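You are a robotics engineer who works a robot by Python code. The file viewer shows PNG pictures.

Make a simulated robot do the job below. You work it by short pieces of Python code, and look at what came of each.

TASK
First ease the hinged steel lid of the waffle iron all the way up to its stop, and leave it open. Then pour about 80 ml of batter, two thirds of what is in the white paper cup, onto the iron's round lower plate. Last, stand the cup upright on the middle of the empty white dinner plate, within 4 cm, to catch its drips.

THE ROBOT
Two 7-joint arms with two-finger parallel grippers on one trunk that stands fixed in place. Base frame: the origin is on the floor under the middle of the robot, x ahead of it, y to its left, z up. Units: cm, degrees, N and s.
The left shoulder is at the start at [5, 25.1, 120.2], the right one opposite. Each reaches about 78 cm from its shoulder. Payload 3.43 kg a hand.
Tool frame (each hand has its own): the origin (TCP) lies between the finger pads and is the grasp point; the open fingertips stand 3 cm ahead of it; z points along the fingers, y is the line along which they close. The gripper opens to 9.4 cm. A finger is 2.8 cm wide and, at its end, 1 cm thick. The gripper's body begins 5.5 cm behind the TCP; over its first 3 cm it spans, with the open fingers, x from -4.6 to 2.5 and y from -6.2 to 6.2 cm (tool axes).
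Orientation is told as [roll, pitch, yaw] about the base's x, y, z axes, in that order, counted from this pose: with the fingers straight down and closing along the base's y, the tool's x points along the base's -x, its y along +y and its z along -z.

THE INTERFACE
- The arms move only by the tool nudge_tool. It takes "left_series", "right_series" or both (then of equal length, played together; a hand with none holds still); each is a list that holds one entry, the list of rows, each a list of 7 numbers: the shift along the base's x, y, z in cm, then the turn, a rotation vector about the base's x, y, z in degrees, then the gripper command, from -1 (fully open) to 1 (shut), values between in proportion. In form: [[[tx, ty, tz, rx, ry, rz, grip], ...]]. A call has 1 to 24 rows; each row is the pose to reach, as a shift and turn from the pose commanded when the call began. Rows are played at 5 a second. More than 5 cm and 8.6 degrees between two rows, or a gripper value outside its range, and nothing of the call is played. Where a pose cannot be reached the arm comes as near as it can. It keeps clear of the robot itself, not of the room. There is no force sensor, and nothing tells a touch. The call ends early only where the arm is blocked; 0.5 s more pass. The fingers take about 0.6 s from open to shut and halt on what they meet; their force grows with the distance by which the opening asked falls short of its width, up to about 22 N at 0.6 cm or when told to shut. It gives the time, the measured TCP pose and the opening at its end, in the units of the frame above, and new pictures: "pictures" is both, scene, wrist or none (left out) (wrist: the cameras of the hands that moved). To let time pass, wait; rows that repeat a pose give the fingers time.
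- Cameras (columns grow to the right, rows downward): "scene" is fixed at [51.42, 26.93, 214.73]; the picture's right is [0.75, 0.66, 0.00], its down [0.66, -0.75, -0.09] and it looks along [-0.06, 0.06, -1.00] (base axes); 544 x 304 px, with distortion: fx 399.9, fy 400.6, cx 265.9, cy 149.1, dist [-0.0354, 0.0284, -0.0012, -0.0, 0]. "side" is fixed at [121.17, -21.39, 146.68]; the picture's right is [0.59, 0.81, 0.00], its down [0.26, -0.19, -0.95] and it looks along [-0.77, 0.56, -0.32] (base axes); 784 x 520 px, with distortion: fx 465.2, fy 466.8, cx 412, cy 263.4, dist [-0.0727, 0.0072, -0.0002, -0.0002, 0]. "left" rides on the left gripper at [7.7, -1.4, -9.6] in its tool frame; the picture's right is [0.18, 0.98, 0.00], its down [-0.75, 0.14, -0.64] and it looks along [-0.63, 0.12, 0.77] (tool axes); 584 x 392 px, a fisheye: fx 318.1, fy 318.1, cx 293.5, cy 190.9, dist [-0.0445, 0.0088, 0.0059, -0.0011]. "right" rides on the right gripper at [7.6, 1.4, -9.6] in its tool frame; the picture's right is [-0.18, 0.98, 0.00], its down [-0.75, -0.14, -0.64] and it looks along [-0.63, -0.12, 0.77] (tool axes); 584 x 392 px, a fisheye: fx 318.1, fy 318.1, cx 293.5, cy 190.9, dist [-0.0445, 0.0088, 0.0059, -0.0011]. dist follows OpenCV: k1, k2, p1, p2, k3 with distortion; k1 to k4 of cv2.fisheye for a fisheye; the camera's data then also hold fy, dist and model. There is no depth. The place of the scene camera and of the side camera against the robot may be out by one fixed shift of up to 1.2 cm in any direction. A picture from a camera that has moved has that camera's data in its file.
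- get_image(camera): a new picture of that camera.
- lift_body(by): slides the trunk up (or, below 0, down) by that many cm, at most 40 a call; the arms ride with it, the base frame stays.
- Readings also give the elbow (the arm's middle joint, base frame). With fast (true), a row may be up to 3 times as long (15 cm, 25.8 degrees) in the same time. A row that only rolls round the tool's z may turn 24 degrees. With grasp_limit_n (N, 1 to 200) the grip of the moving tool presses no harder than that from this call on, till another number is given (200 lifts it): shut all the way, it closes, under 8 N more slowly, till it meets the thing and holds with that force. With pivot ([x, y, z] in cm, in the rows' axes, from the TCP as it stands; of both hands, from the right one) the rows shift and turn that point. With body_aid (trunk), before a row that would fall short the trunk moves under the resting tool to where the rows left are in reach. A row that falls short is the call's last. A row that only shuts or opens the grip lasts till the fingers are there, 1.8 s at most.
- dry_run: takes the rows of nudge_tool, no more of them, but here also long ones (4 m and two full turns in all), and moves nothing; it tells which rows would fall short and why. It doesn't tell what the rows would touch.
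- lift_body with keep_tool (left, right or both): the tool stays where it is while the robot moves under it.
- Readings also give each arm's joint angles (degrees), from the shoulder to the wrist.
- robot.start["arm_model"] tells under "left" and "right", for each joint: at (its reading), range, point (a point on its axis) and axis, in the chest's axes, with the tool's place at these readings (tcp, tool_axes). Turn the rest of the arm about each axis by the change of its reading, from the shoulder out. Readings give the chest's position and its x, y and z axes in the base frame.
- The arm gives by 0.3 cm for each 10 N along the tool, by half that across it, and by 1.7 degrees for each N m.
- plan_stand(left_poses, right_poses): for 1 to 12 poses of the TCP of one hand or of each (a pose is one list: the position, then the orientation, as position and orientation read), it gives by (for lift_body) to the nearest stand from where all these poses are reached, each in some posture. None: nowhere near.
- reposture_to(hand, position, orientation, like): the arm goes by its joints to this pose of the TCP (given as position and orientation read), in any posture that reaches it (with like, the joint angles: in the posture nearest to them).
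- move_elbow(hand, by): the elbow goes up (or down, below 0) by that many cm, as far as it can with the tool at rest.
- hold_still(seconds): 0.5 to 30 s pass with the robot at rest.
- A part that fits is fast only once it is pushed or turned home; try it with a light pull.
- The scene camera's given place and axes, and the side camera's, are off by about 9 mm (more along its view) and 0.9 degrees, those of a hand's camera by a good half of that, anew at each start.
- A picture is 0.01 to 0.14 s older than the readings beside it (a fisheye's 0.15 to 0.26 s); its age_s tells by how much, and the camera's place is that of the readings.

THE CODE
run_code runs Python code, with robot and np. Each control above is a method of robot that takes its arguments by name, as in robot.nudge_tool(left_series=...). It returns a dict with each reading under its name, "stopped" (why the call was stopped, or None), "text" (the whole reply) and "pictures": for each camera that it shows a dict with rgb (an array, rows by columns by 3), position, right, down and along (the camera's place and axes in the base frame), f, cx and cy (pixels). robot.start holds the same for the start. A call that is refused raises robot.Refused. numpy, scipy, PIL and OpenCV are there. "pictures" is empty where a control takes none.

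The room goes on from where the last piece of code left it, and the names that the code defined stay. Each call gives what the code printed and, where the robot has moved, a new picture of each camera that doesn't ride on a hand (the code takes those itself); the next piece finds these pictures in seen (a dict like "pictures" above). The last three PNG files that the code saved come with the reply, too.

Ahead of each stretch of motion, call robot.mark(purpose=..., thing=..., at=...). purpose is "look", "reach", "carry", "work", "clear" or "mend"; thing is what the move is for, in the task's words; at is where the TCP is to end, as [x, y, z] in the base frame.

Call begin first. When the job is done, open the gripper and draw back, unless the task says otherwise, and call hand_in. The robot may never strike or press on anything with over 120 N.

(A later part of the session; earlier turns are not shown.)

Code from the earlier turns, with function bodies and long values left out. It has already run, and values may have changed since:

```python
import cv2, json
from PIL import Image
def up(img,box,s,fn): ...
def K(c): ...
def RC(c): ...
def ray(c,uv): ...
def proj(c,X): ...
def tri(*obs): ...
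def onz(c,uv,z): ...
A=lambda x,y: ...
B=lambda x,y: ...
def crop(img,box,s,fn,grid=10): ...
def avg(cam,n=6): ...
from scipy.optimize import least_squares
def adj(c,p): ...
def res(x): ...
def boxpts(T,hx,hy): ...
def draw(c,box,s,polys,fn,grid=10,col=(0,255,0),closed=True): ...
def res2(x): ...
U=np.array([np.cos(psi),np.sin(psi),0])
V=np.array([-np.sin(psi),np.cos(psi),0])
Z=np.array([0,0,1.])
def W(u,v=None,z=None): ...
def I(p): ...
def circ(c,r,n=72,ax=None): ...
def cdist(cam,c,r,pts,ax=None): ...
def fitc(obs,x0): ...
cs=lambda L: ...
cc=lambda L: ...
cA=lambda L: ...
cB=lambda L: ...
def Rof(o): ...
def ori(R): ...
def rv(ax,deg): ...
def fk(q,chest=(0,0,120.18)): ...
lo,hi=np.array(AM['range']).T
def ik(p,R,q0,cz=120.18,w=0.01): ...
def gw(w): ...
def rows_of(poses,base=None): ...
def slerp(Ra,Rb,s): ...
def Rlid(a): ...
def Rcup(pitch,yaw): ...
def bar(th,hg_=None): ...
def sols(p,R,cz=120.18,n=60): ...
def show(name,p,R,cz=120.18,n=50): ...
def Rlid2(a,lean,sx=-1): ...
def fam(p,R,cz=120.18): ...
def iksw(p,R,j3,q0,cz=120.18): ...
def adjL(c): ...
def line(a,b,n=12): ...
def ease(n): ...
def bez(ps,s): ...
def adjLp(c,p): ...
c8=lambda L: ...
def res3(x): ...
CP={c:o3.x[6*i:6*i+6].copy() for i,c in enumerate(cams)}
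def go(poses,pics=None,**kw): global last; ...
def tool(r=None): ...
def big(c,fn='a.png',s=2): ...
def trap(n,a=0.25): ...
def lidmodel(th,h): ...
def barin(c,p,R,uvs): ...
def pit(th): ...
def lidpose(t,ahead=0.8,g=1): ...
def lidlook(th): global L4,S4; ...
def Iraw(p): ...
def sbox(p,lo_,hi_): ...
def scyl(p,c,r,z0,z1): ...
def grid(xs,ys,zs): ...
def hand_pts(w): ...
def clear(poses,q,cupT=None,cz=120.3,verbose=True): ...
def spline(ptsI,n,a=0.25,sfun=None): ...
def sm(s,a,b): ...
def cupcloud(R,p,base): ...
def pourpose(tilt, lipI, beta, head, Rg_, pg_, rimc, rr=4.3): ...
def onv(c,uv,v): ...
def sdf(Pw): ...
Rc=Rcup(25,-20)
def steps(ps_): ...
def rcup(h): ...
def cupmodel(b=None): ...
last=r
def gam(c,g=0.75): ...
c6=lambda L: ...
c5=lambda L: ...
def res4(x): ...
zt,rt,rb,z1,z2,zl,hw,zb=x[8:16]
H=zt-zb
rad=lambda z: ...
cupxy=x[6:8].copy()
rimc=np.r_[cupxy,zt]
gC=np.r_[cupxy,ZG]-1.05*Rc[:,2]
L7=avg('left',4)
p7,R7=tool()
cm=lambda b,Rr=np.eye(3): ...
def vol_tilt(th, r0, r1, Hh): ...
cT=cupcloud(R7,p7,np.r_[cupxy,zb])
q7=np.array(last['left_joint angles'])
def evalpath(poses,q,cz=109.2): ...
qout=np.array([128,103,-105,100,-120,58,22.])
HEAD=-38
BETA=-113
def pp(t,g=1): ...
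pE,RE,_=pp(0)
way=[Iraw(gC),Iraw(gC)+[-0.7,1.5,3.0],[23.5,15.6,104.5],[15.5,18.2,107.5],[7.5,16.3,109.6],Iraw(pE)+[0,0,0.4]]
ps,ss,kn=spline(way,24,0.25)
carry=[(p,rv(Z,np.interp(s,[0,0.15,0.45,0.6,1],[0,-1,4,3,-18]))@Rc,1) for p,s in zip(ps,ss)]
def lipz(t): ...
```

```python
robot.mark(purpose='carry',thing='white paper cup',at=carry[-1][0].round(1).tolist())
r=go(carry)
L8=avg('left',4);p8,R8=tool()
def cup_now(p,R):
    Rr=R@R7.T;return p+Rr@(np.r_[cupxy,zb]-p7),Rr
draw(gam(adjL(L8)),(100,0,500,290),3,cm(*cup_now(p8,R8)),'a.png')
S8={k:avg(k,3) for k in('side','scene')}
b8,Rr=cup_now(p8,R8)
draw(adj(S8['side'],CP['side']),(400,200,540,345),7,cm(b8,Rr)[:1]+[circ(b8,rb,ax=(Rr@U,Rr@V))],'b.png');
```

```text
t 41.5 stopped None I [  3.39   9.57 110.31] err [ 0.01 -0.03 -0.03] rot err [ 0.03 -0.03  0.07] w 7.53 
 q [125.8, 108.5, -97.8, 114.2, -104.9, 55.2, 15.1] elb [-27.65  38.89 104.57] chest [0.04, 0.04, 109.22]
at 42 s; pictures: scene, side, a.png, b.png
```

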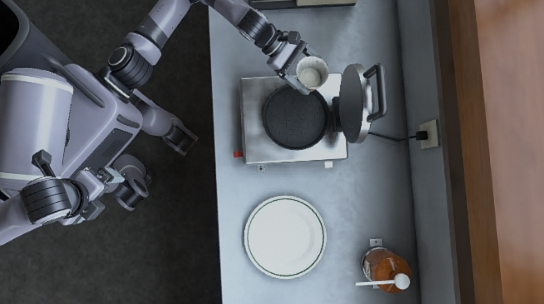

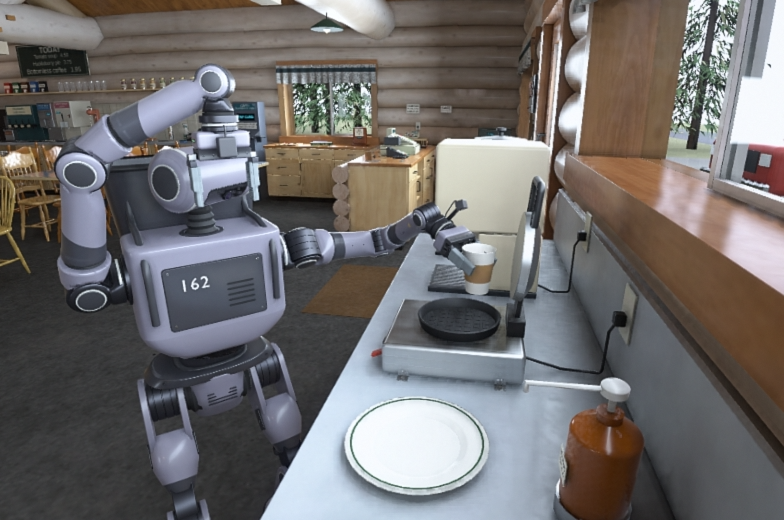

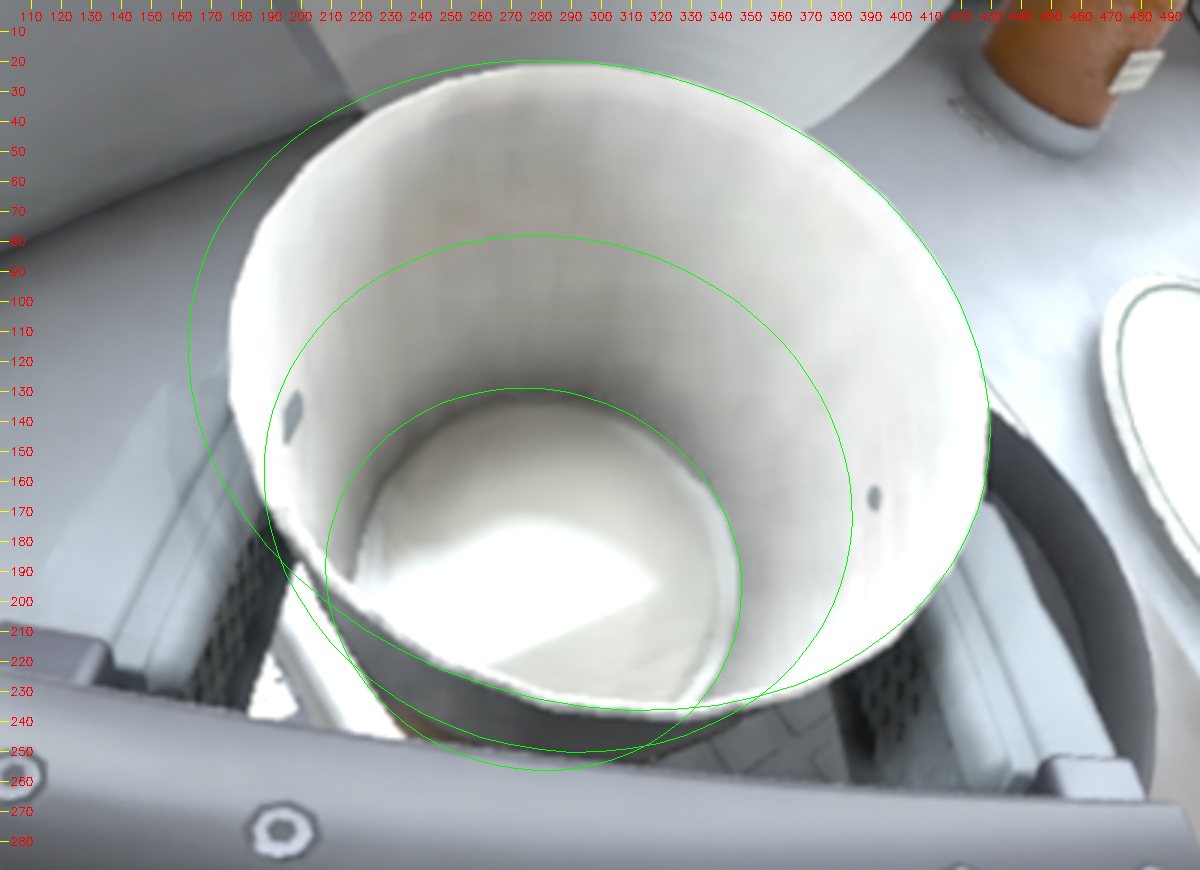

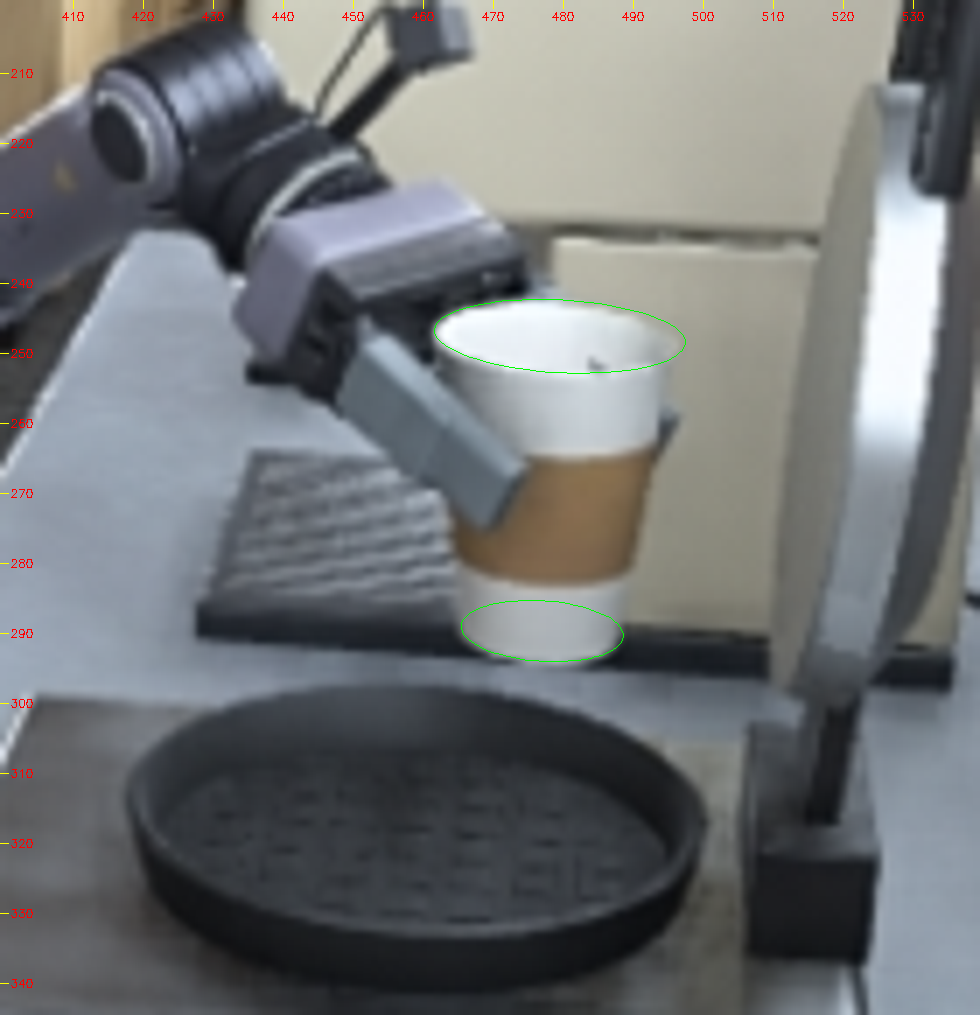

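```python
robot.mark(purpose='work',thing='batter in the white paper cup, onto the lower plate',at=pp(73)[0].round(1).tolist())
ts=55*trap(14,0.3)
r=go([pp(t) for t in ts])
def incam(c,c0,P_):
    return (np.array(P_)-c0['position'])@RC(c0).T@RC(c)+c['position']
def pourlook(n=2,V_=None):
    global Lp,Sp
    Lp=avg('left',n);Sp={k:avg(k,n) for k in('side','scene')}
    big(Lp)
    crop(Sp['side']['rgb'],(400,220,540,345),8,'b.png')
    crop(Sp['scene']['rgb'],(245,50,355,160),9,'c.png')
pourlook()
```

```text
t 44.6 stopped None I [  1.98   6.21 108.95] err [ 0.04 -0.   -0.1 ] rot err [-0.01 -0.07  0.02] w 7.53 
 q [116.5, 94.5, -97.7, 125.7, -139.2, 78.7, 4.1] elb [-22.51  35.44 108.81] chest [0.03, 0.04, 109.24]
at 45 s; pictures: scene, side, a.png, b.png, c.png
```

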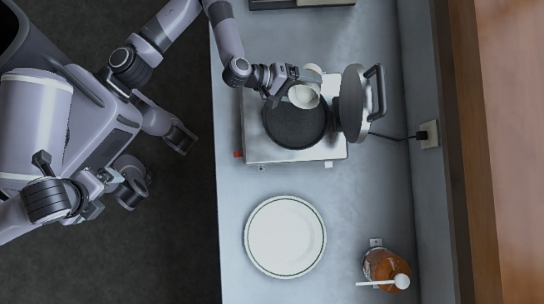

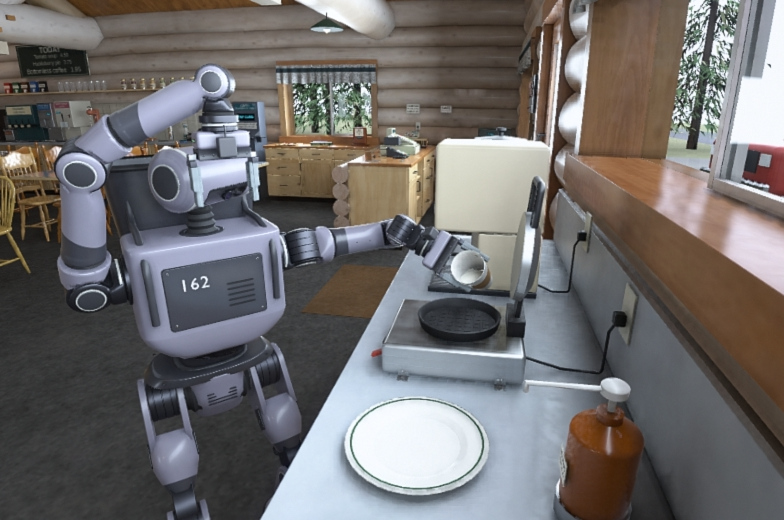

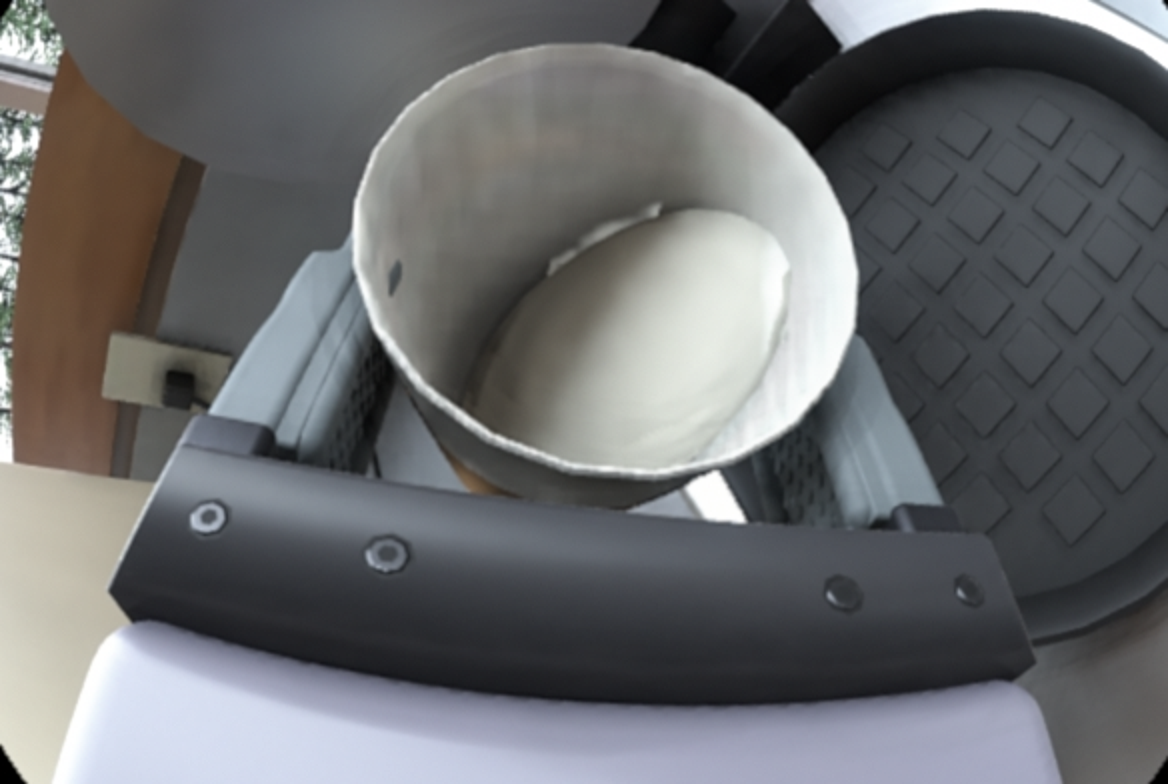

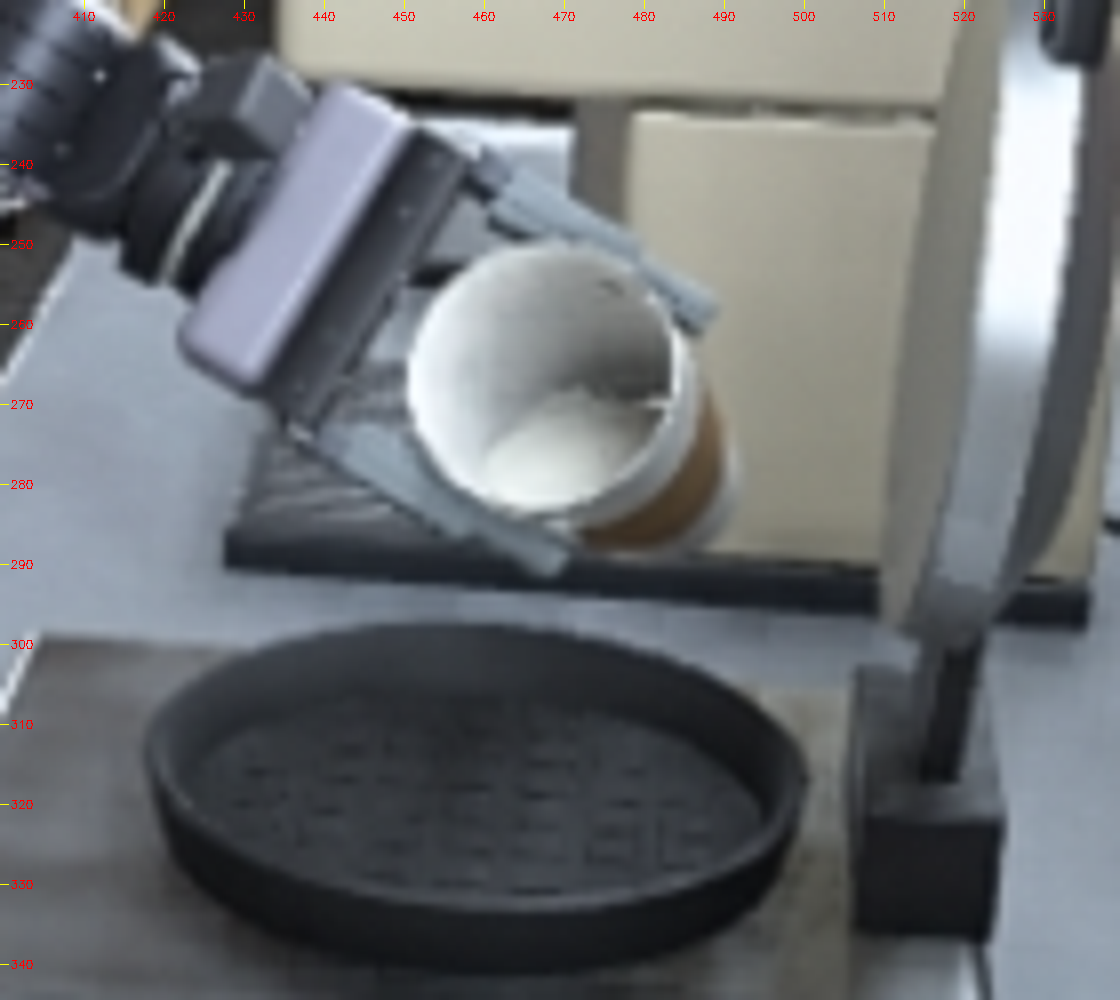

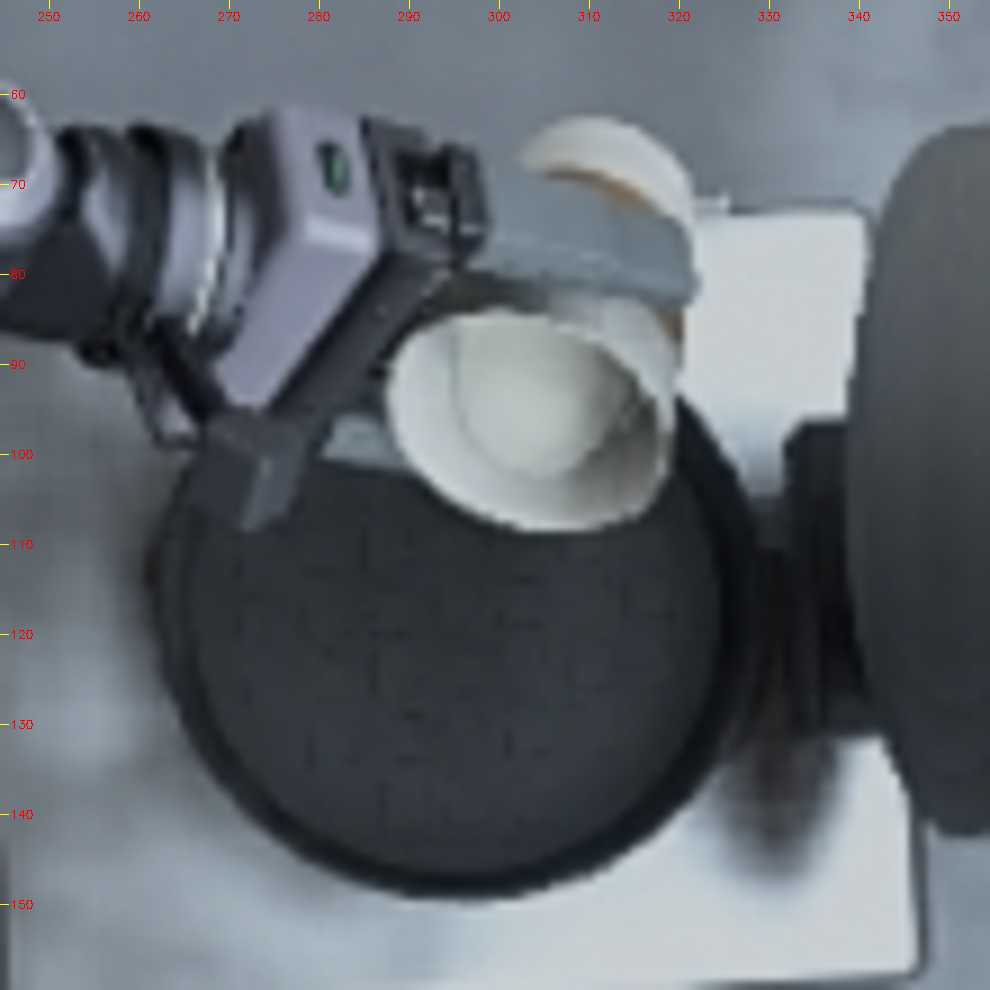

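```python
L7a=adjL(L7);L55=Lp
def cup_from(c):
    M=RC(c).T@RC(L7a);u_,_,v_=np.linalg.svd(M);M=u_@v_
    return c['position']+M@(np.r_[cupxy,zb]-L7a['position']),M
GEO=dict(wall=0.15,floor=0.5)
def rin(h): return rb+(rt-rb)*h/H-GEO['wall']
def vol_level(b,M,zs):
    ax=M@Z;st=max(np.hypot(ax[0],ax[1]),1e-6);h=np.linspace(GEO['floor'],H,1500);r=rin(h)
    c=np.clip((b[2]+h*ax[2]-zs)/st/r,-1,1);return np.trapezoid(r*r*(np.arccos(c)-c*np.sqrt(1-c*c)),h)
from scipy.optimize import brentq
def level_for(b,M,Vv): return brentq(lambda z:vol_level(b,M,z)-Vv,b[2]-4,b[2]+14)
def outline(b,M,zs):
    out=[];k=(rt-rb)/H
    for a in np.linspace(0,2*np.pi,240):
        e=M@(np.cos(a)*U+np.sin(a)*V);ax=M@Z
        h=(zs-b[2]-rin(0)*e[2])/(ax[2]+k*e[2])
        if GEO['floor']<=h<=H: out.append(b+h*ax+rin(h)*e)
    return np.array(out)
def lipof(b,M):
    ax=M@Z;dn=-(Z-ax*ax[2]);dn/=np.linalg.norm(dn);return b+H*ax+rin(H)*dn
def showV(c,Vs,fn,box=(160,10,450,260),s=4.2):
    c=adjL(c);b,M=cup_from(c);im=crop(c['rgb'],box,s,fn)
    cols=[(255,0,0),(0,200,0),(0,0,255),(255,0,255)]
    for Vv,col in zip(Vs,cols):
        zs=level_for(b,M,Vv);q=(proj(c,outline(b,M,zs))-box[:2]+.5)*s
        for t in q[::2]: cv2.circle(im,(int(t[0]),int(t[1])),1,col,-1)
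        if (M@Z)[2]<.9: print(Vv,'head over lip',round(zs-lipof(b,M)[2],2))
    for hh in(H,GEO['floor']):
        q=(proj(c,circ(b+hh*(M@Z),rin(hh),ax=(M@U,M@V)))-box[:2]+.5)*s
        for t in q: cv2.circle(im,(int(t[0]),int(t[1])),1,(255,160,0),-1)
    Image.fromarray(im).save(fn);print('tilt',np.degrees(np.arccos((M@Z)[2])).round(2))
showV(L55,[110,120,130],'a.png');showV(L8,[110,120,130],'b.png');showV(L7,[110,120,130],'c.png')
```

```text
110 head over lip -0.75
120 head over lip -0.58
130 head over lip -0.42
tilt 54.93
tilt 0.1
tilt 0.0
at 45 s; pictures: a.png, b.png, c.png
```

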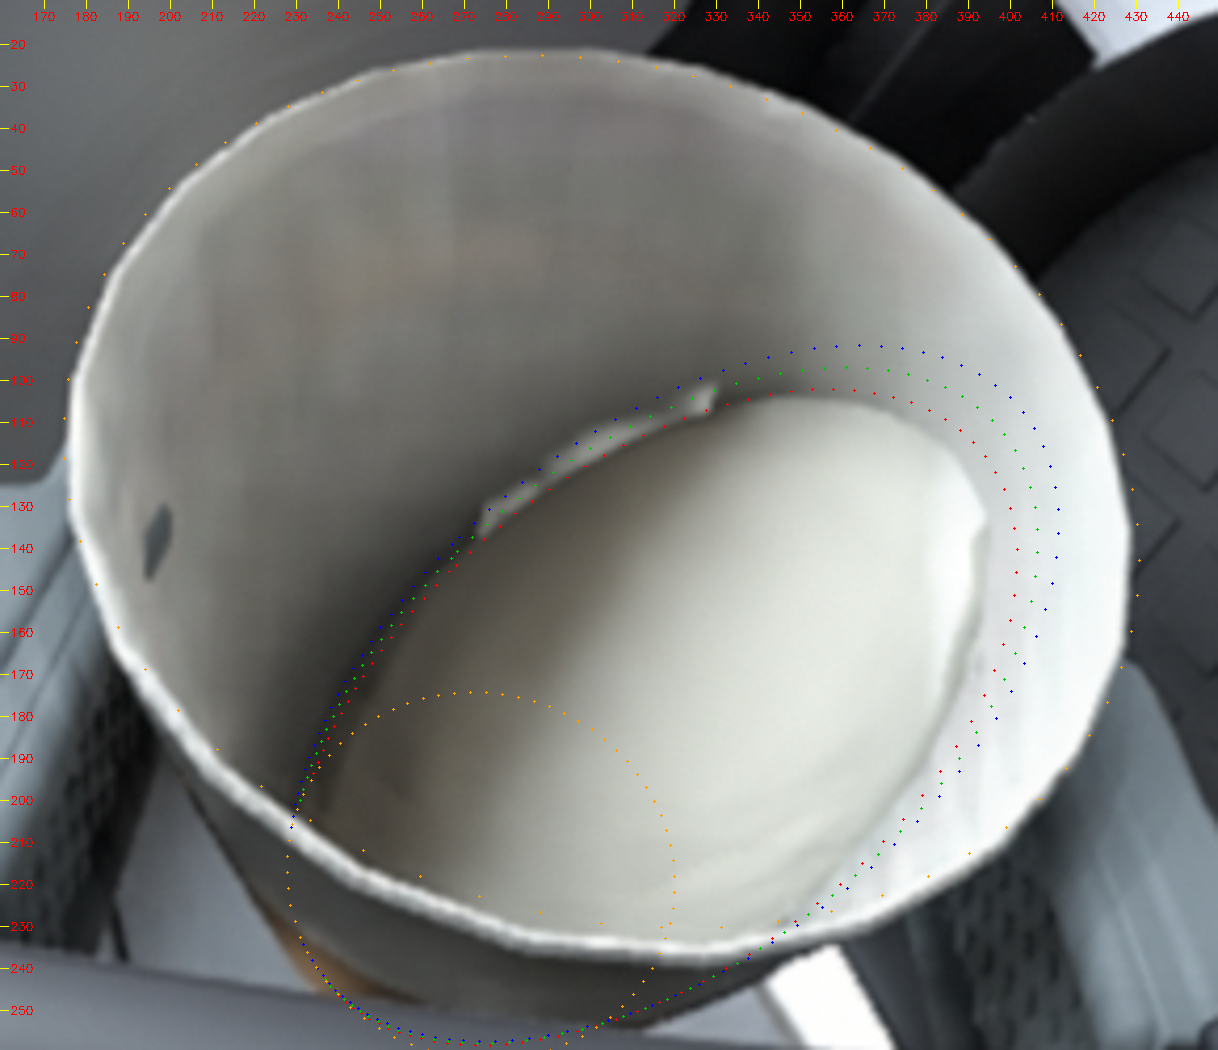

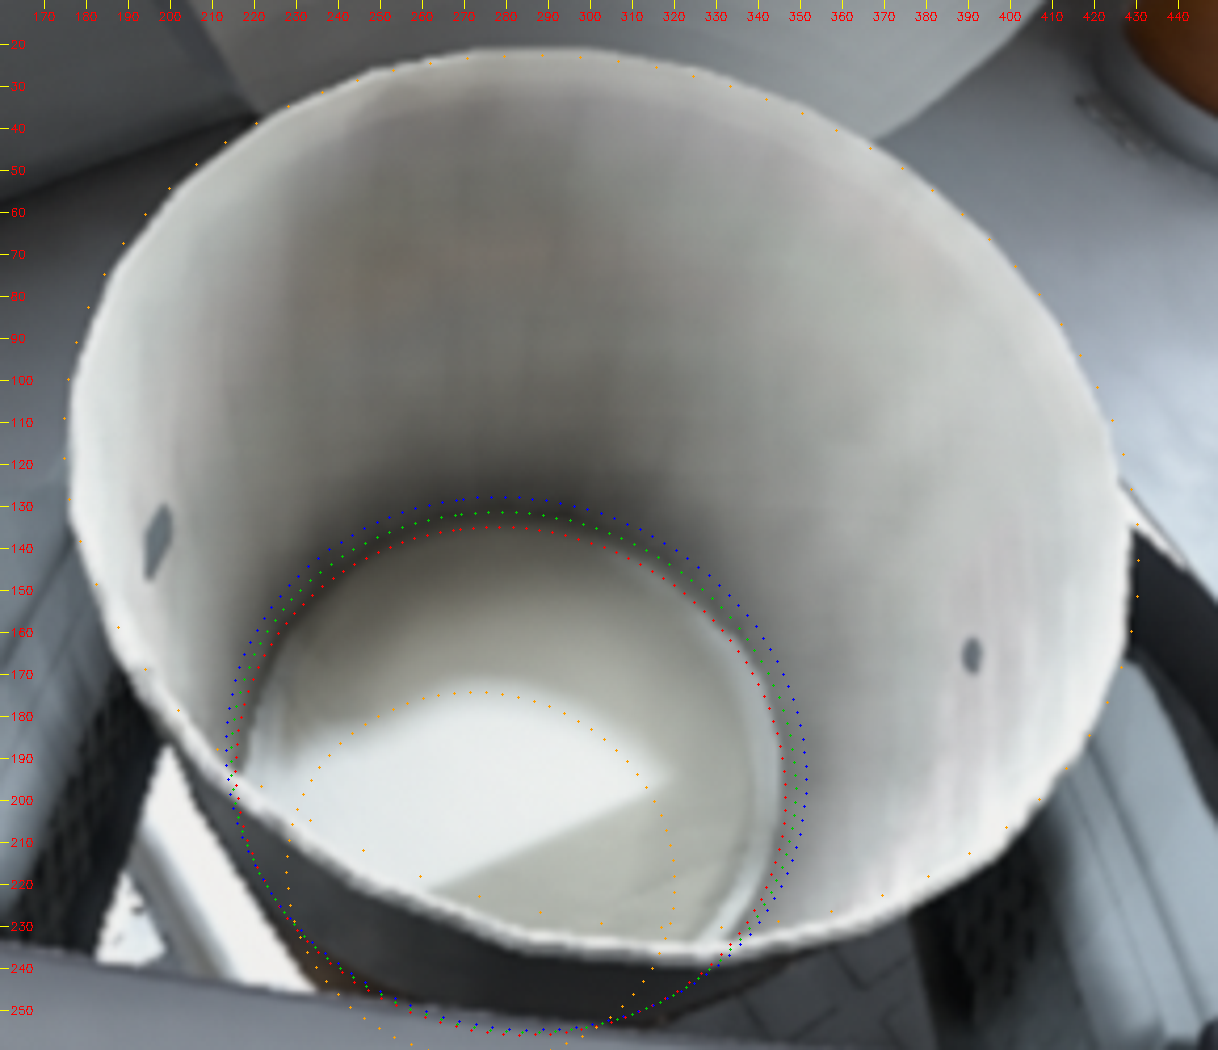

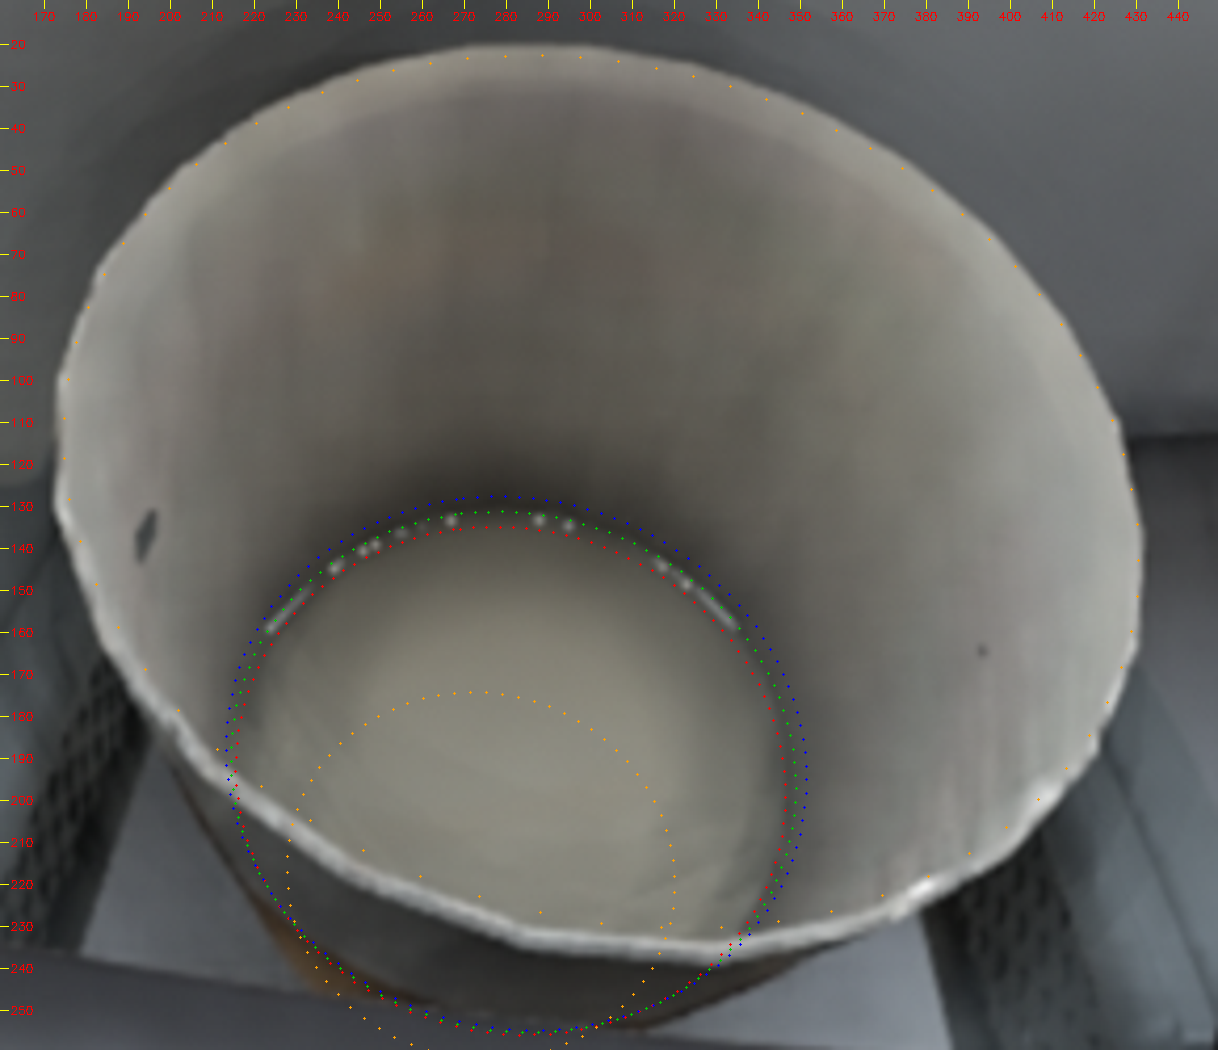

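```python
c42=lambda L:np.array([(160+x/4.2-.5,10+y/4.2-.5) for x,y in L])
o55=c42([(740,412),(800,397),(880,403),(950,450),(988,525),(983,600),(960,720),(900,830),(790,920),(560,478),(480,535),(420,612),(350,735)])
o7=c42([(266,622),(330,563),(452,516),(540,516),(660,559),(734,622),(785,770),(770,860),(236,730)])
def odist(c,Vv,pts_,dz=0):
    c=adjL(c);b,M=cup_from(c);q=proj(c,outline(b,M,level_for(b,M,Vv)+dz));out=[]
    for p in pts_:
        i=np.linalg.norm(q-p,axis=1).argmin();i=min(max(i,1),len(q)-2);t=q[i+1]-q[i-1];t/=np.linalg.norm(t);out.append((p[0]-q[i][0])*t[1]-(p[1]-q[i][1])*t[0])
    return np.array(out)
def f(x):
    GEO['wall'],GEO['floor']=x[:2];return np.r_[odist(L55,120,o55),odist(L7,120,o7)]
s=least_squares(f,[0.25,0.3],diff_step=0.02);print(s.x,s.fun.round(1))
for w_,f_ in((.15,.5),(.2,.3),(.25,.25),(.3,.3),(.3,.1),(.4,0)):
    print(w_,f_,f([w_,f_]).round(1),[(t,round(vol_tilt(t,rin(f_),rin(H),H-f_))) for t in(60,70,72,74)])
f(s.x);showV(L55,[110,120,130],'a.png')
```

```text
[ 0.29731988 -0.1540842 ] [ 2.3  1.   1.1  3.3  3.3  4.1 -0.8 -4.4 -2.2 -1.  -1.7  1.1  3.6 -5.1 -3.9 -3.2 -3.1 -3.1 -3.3 -1.  -0.2 -2.6]
0.15 0.5 [ 6.7  6.3  7.9 12.  11.7 11.3  4.9  0.3  1.7  1.9  0.8  3.3  5.5 -1.5 -0.4  0.2  0.3  0.2  0.1  2.5  3.3  0.8] [(60, 119), (70, 50), (72, 39), (74, 28)]
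0.2 0.3 [ 5.3  4.6  5.8  9.2  9.   9.   3.  -1.2  0.4  1.  -0.   2.6  4.9 -2.7 -1.6 -1.  -0.9 -0.9 -1.1  1.3  2.1 -0.4] [(60, 122), (70, 52), (72, 40), (74, 29)]
0.25 0.25 [ 5.4  4.7  5.8  8.9  8.2  8.1  2.  -2.3 -0.7  1.1  0.   2.6  4.8 -3.  -1.5 -0.7 -0.5 -0.6 -0.9  1.1  1.6 -1. ] [(60, 122), (70, 52), (72, 40), (74, 29)]
0.3 0.3 [ 6.6  6.1  7.3 10.3  8.8  8.1  1.5 -3.1 -1.7  1.9  0.7  3.   4.9 -2.6 -0.7  0.5  0.7  0.7  0.3  1.6  1.6 -1.3] [(60, 119), (70, 51), (72, 39), (74, 29)]
0.3 0.1 [ 4.7  3.9  4.6  7.2  6.4  6.4  0.5 -3.6 -2.   0.6 -0.4  2.2  4.3 -3.7 -2.1 -1.2 -1.  -1.  -1.3  0.4  0.8 -1.9] [(60, 123), (70, 53), (72, 41), (74, 30)]
0.4 0 [ 5.5  4.6  5.3  7.3  5.5  5.  -1.3 -5.7 -4.2  1.1 -0.   2.4  4.1 -3.9 -1.8 -0.3  0.1  0.  -0.6  0.3 -0.1 -3. ] [(60, 121), (70, 53), (72, 41), (74, 30)]
110 head over lip -0.92
120 head over lip -0.74
130 head over lip -0.57
tilt 54.93
at 45 s; pictures: a.png
```

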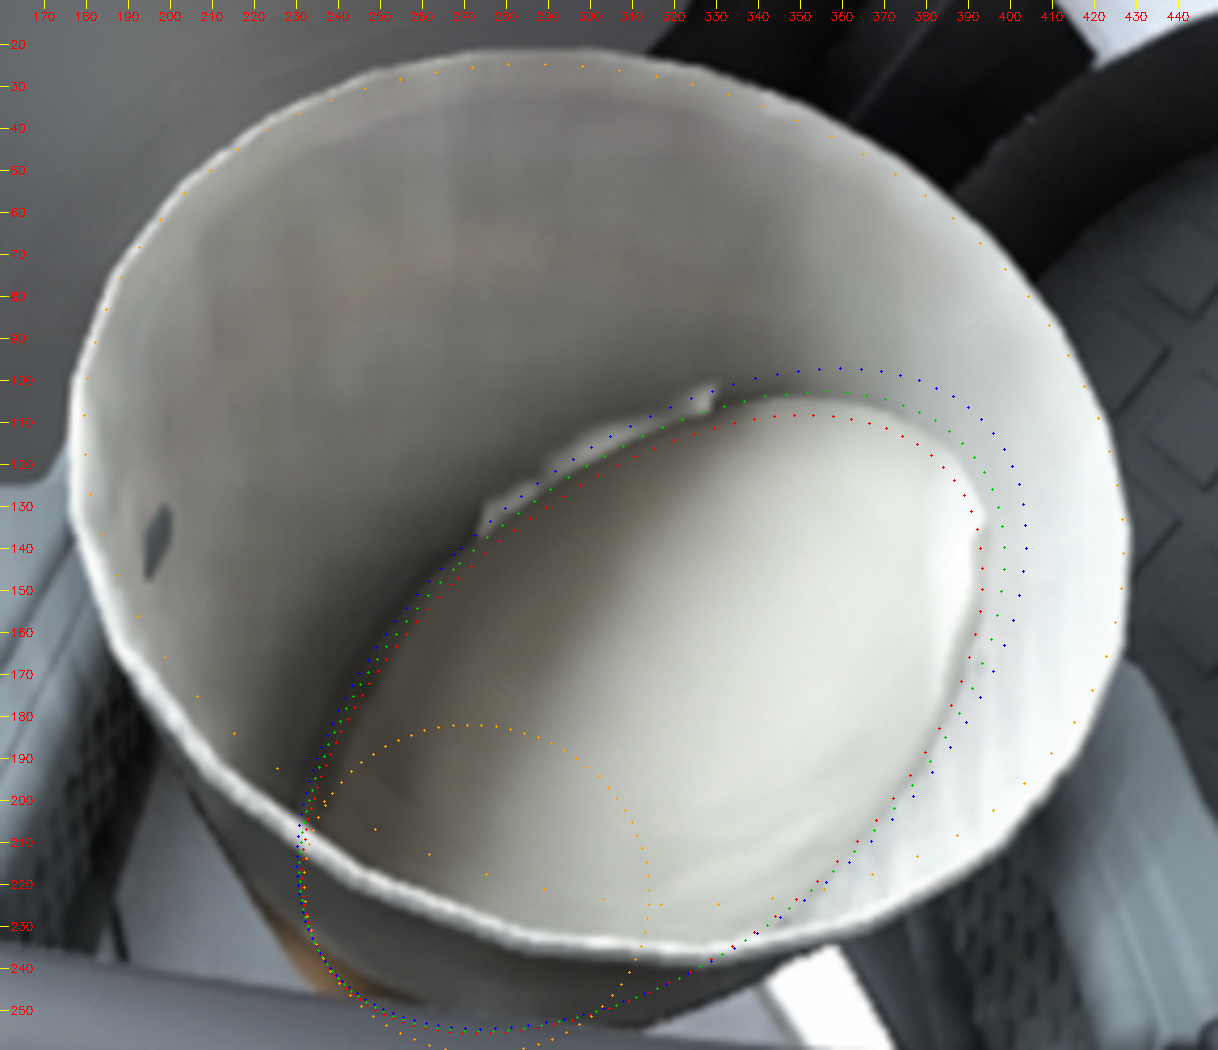

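```python
GEO.update(wall=0.25,floor=0.25)
ts=55+(71.5-55)*trap(14,0.25)
r=go([pp(t) for t in ts],pics='both')
Lq=r['pictures']['left'];Sq=r['pictures']
showV(Lq,[40,55,70],'a.png',box=(160,0,584,300),s=2.9)
crop(Sq['side']['rgb'],(400,220,540,345),8,'b.png')
crop(Sq['scene']['rgb'],(245,50,355,160),9,'c.png');
```

```text
t 48.3 stopped None I [  1.7    5.61 108.68] err [0.05 0.07 0.08] rot err [-0.11  0.03 -0.07] w 7.55 
 q [112.8, 90.4, -98.9, 127.6, -149.1, 85.4, -2.2] elb [-21.55  33.91 109.48] chest [0.03, 0.04, 109.24]
40 head over lip -0.07
55 head over lip 0.22
70 head over lip 0.47
tilt 71.45
Traceback (most recent call last):
  File "code39", line 7, in <module>
    crop(Sq['side']['rgb'],(400,220,540,345),8,'b.png')
         ~~^^^^^^^^
KeyError: 'side'
at 49 s; pictures: scene, side, a.png
```

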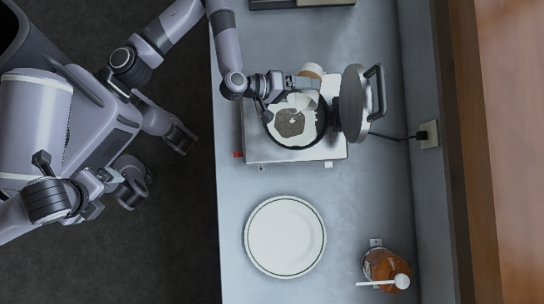

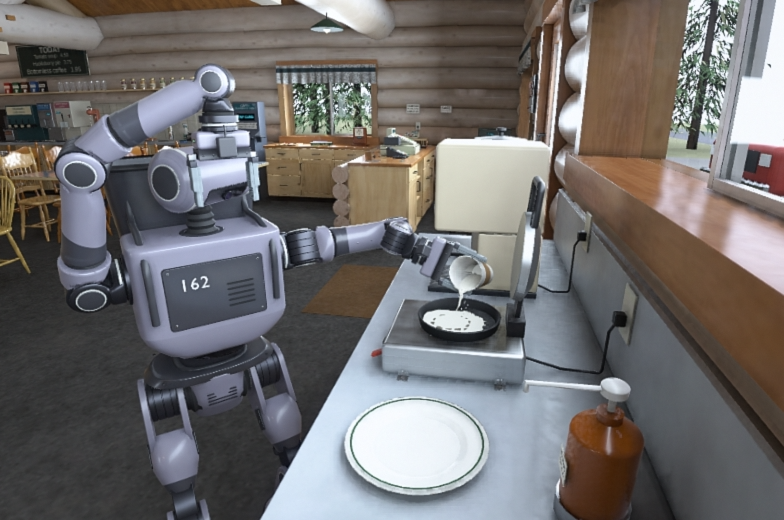

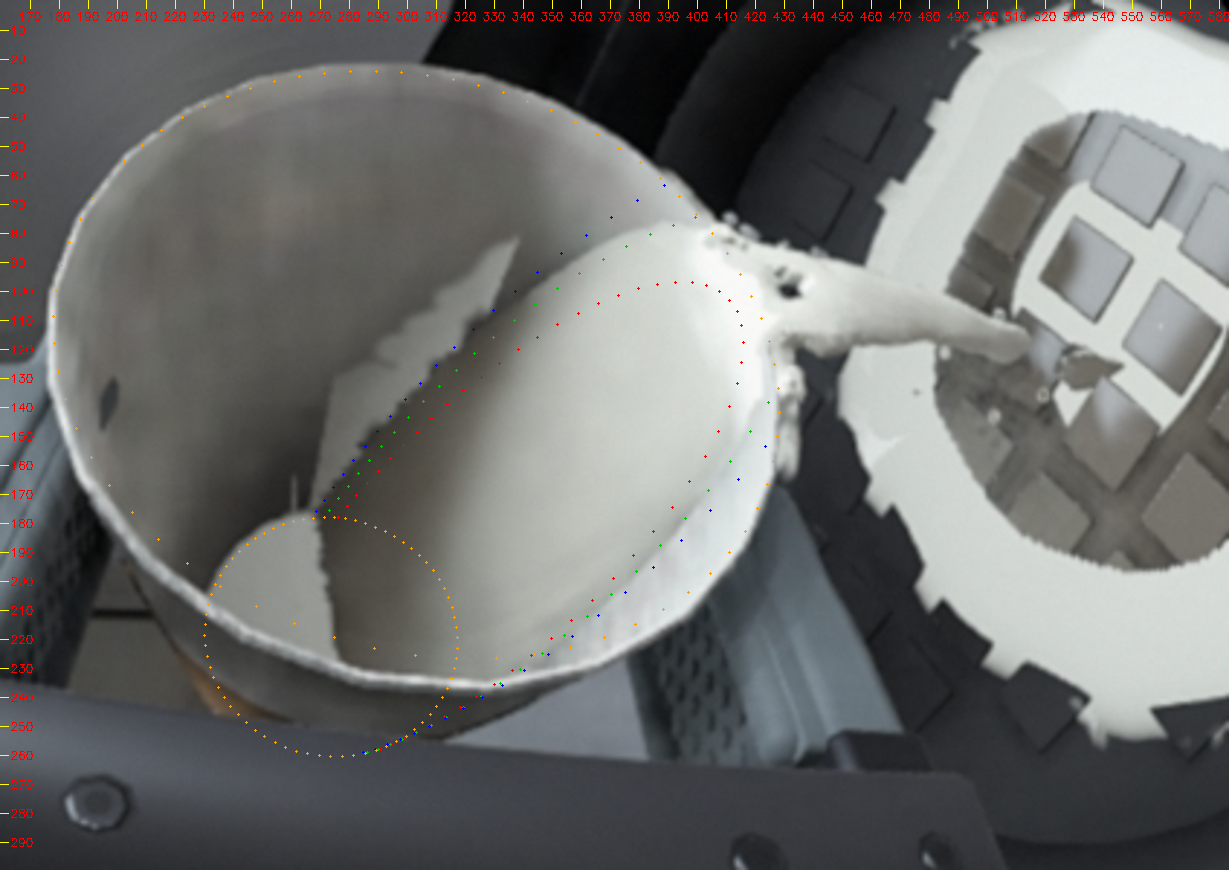

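```python
Lq2=robot.get_image(camera='left')['pictures']['left']
Sq={k:robot.get_image(camera=k)['pictures'][k] for k in('side','scene')}
def floorline(c,Vv):
    c=adjL(c);b,M=cup_from(c);zs=level_for(b,M,Vv);ax=M@Z;dn=-(Z-ax*ax[2]);dn/=np.linalg.norm(dn);sd_=np.cross(ax,dn);f0=b+GEO['floor']*ax
    xx=(zs-f0[2])/dn[2];hw_=np.sqrt(max(rin(GEO['floor'])**2-xx*xx,0));return proj(c,line(f0+xx*dn-hw_*sd_,f0+xx*dn+hw_*sd_,20))
def showV2(c,Vs,fn,box=(200,50,470,260),s=4.4):
    showV(c,Vs,fn,box,s);im=np.array(Image.open(fn))
    for Vv,col in zip(Vs,[(255,0,0),(0,200,0),(0,0,255),(255,0,255)]):
        for t in (floorline(c,Vv)-box[:2]+.5)*s: cv2.circle(im,(int(t[0]),int(t[1])),1,col,-1)
    Image.fromarray(im).save(fn)
showV2(Lq2,[30,40,50,60],'a.png')
crop(Sq['side']['rgb'],(400,220,540,345),8,'b.png')
crop(Sq['scene']['rgb'],(245,50,355,160),9,'c.png');
```

```text
30 head over lip -0.3
40 head over lip -0.08
50 head over lip 0.12
60 head over lip 0.29
tilt 71.36
at 53 s; pictures: a.png, b.png, c.png
```

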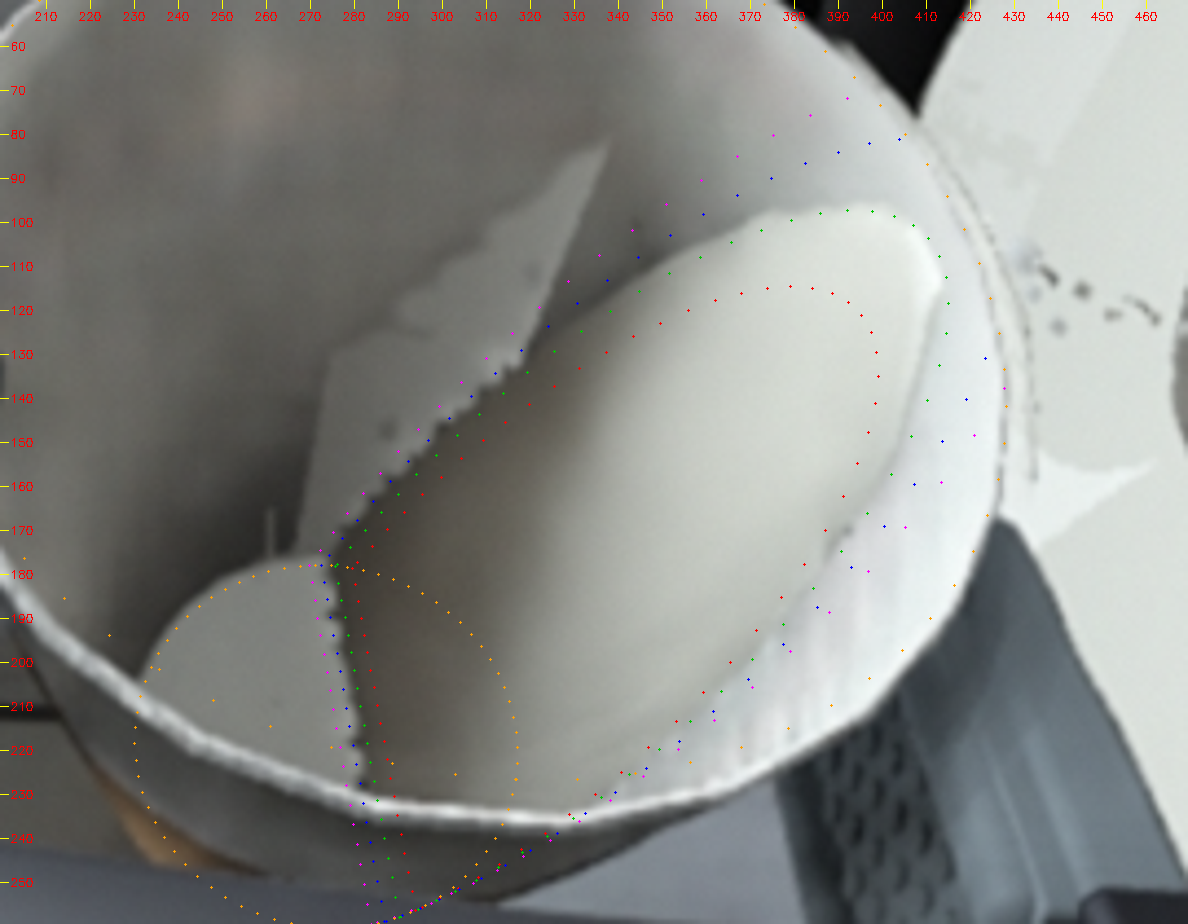

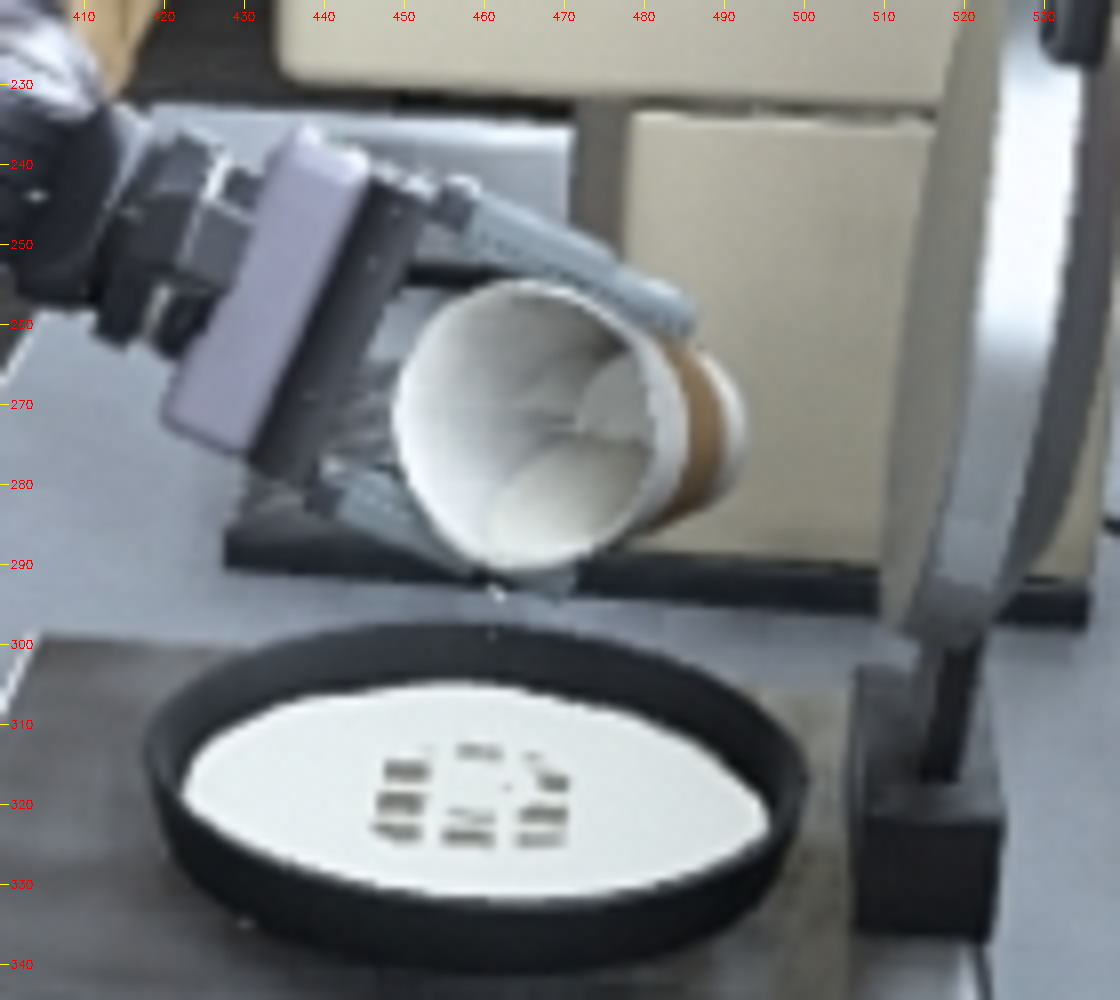

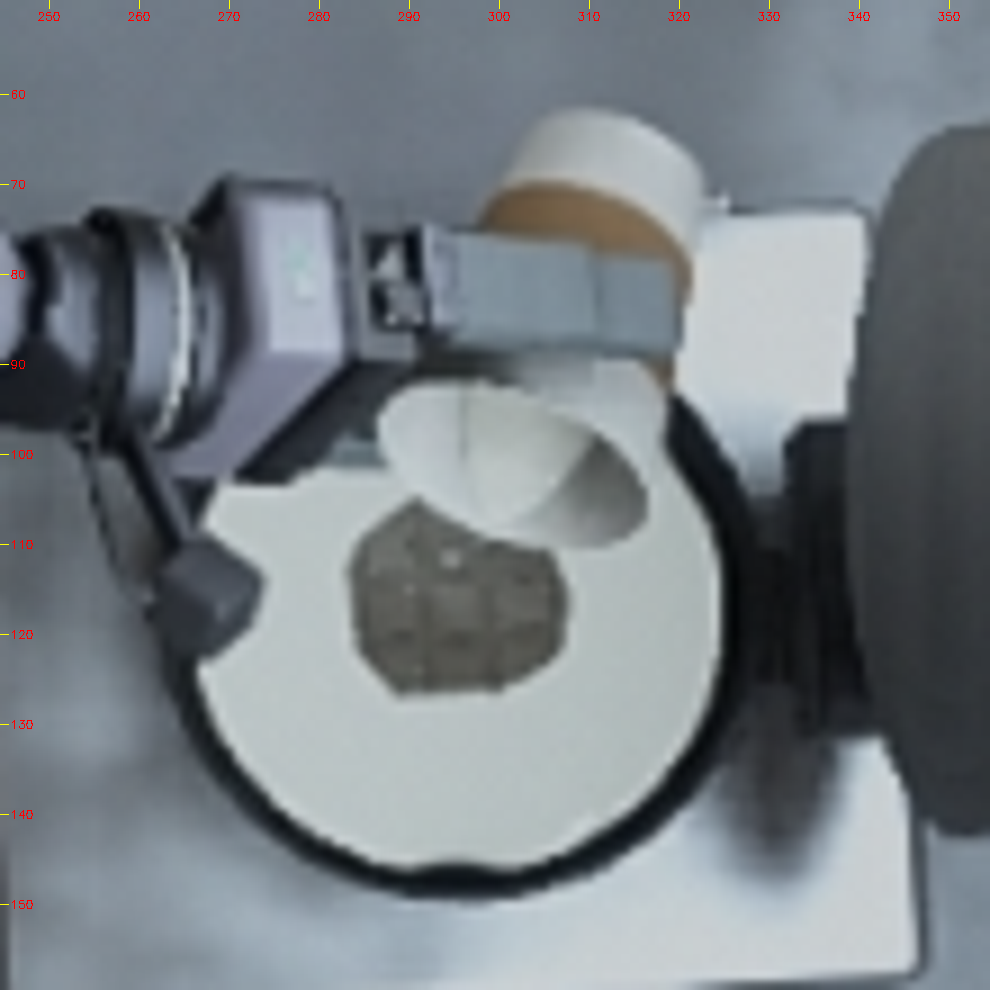

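```python
r=go([pp(t) for t in(71.9,72.3,72.3,72.3,72.3,72.3)])
Lq3=robot.get_image(camera='left')['pictures']['left']
Sq={k:robot.get_image(camera=k)['pictures'][k] for k in('side','scene')}
showV2(Lq3,[30,40,50,60],'a.png')
crop(Sq['side']['rgb'],(400,220,540,345),8,'b.png');
```

```text
t 56.1 stopped None I [  1.67   5.61 108.69] err [0.04 0.11 0.09] rot err [-0.14  0.06 -0.01] w 7.54 
 q [112.6, 90.3, -98.9, 127.7, -149.6, 85.7, -2.6] elb [-21.55  33.91 109.48] chest [0.03, 0.03, 109.24]
30 head over lip -0.21
40 head over lip 0.01
50 head over lip 0.2
60 head over lip 0.37
tilt 72.08
at 58 s; pictures: scene, side, a.png, b.png
```

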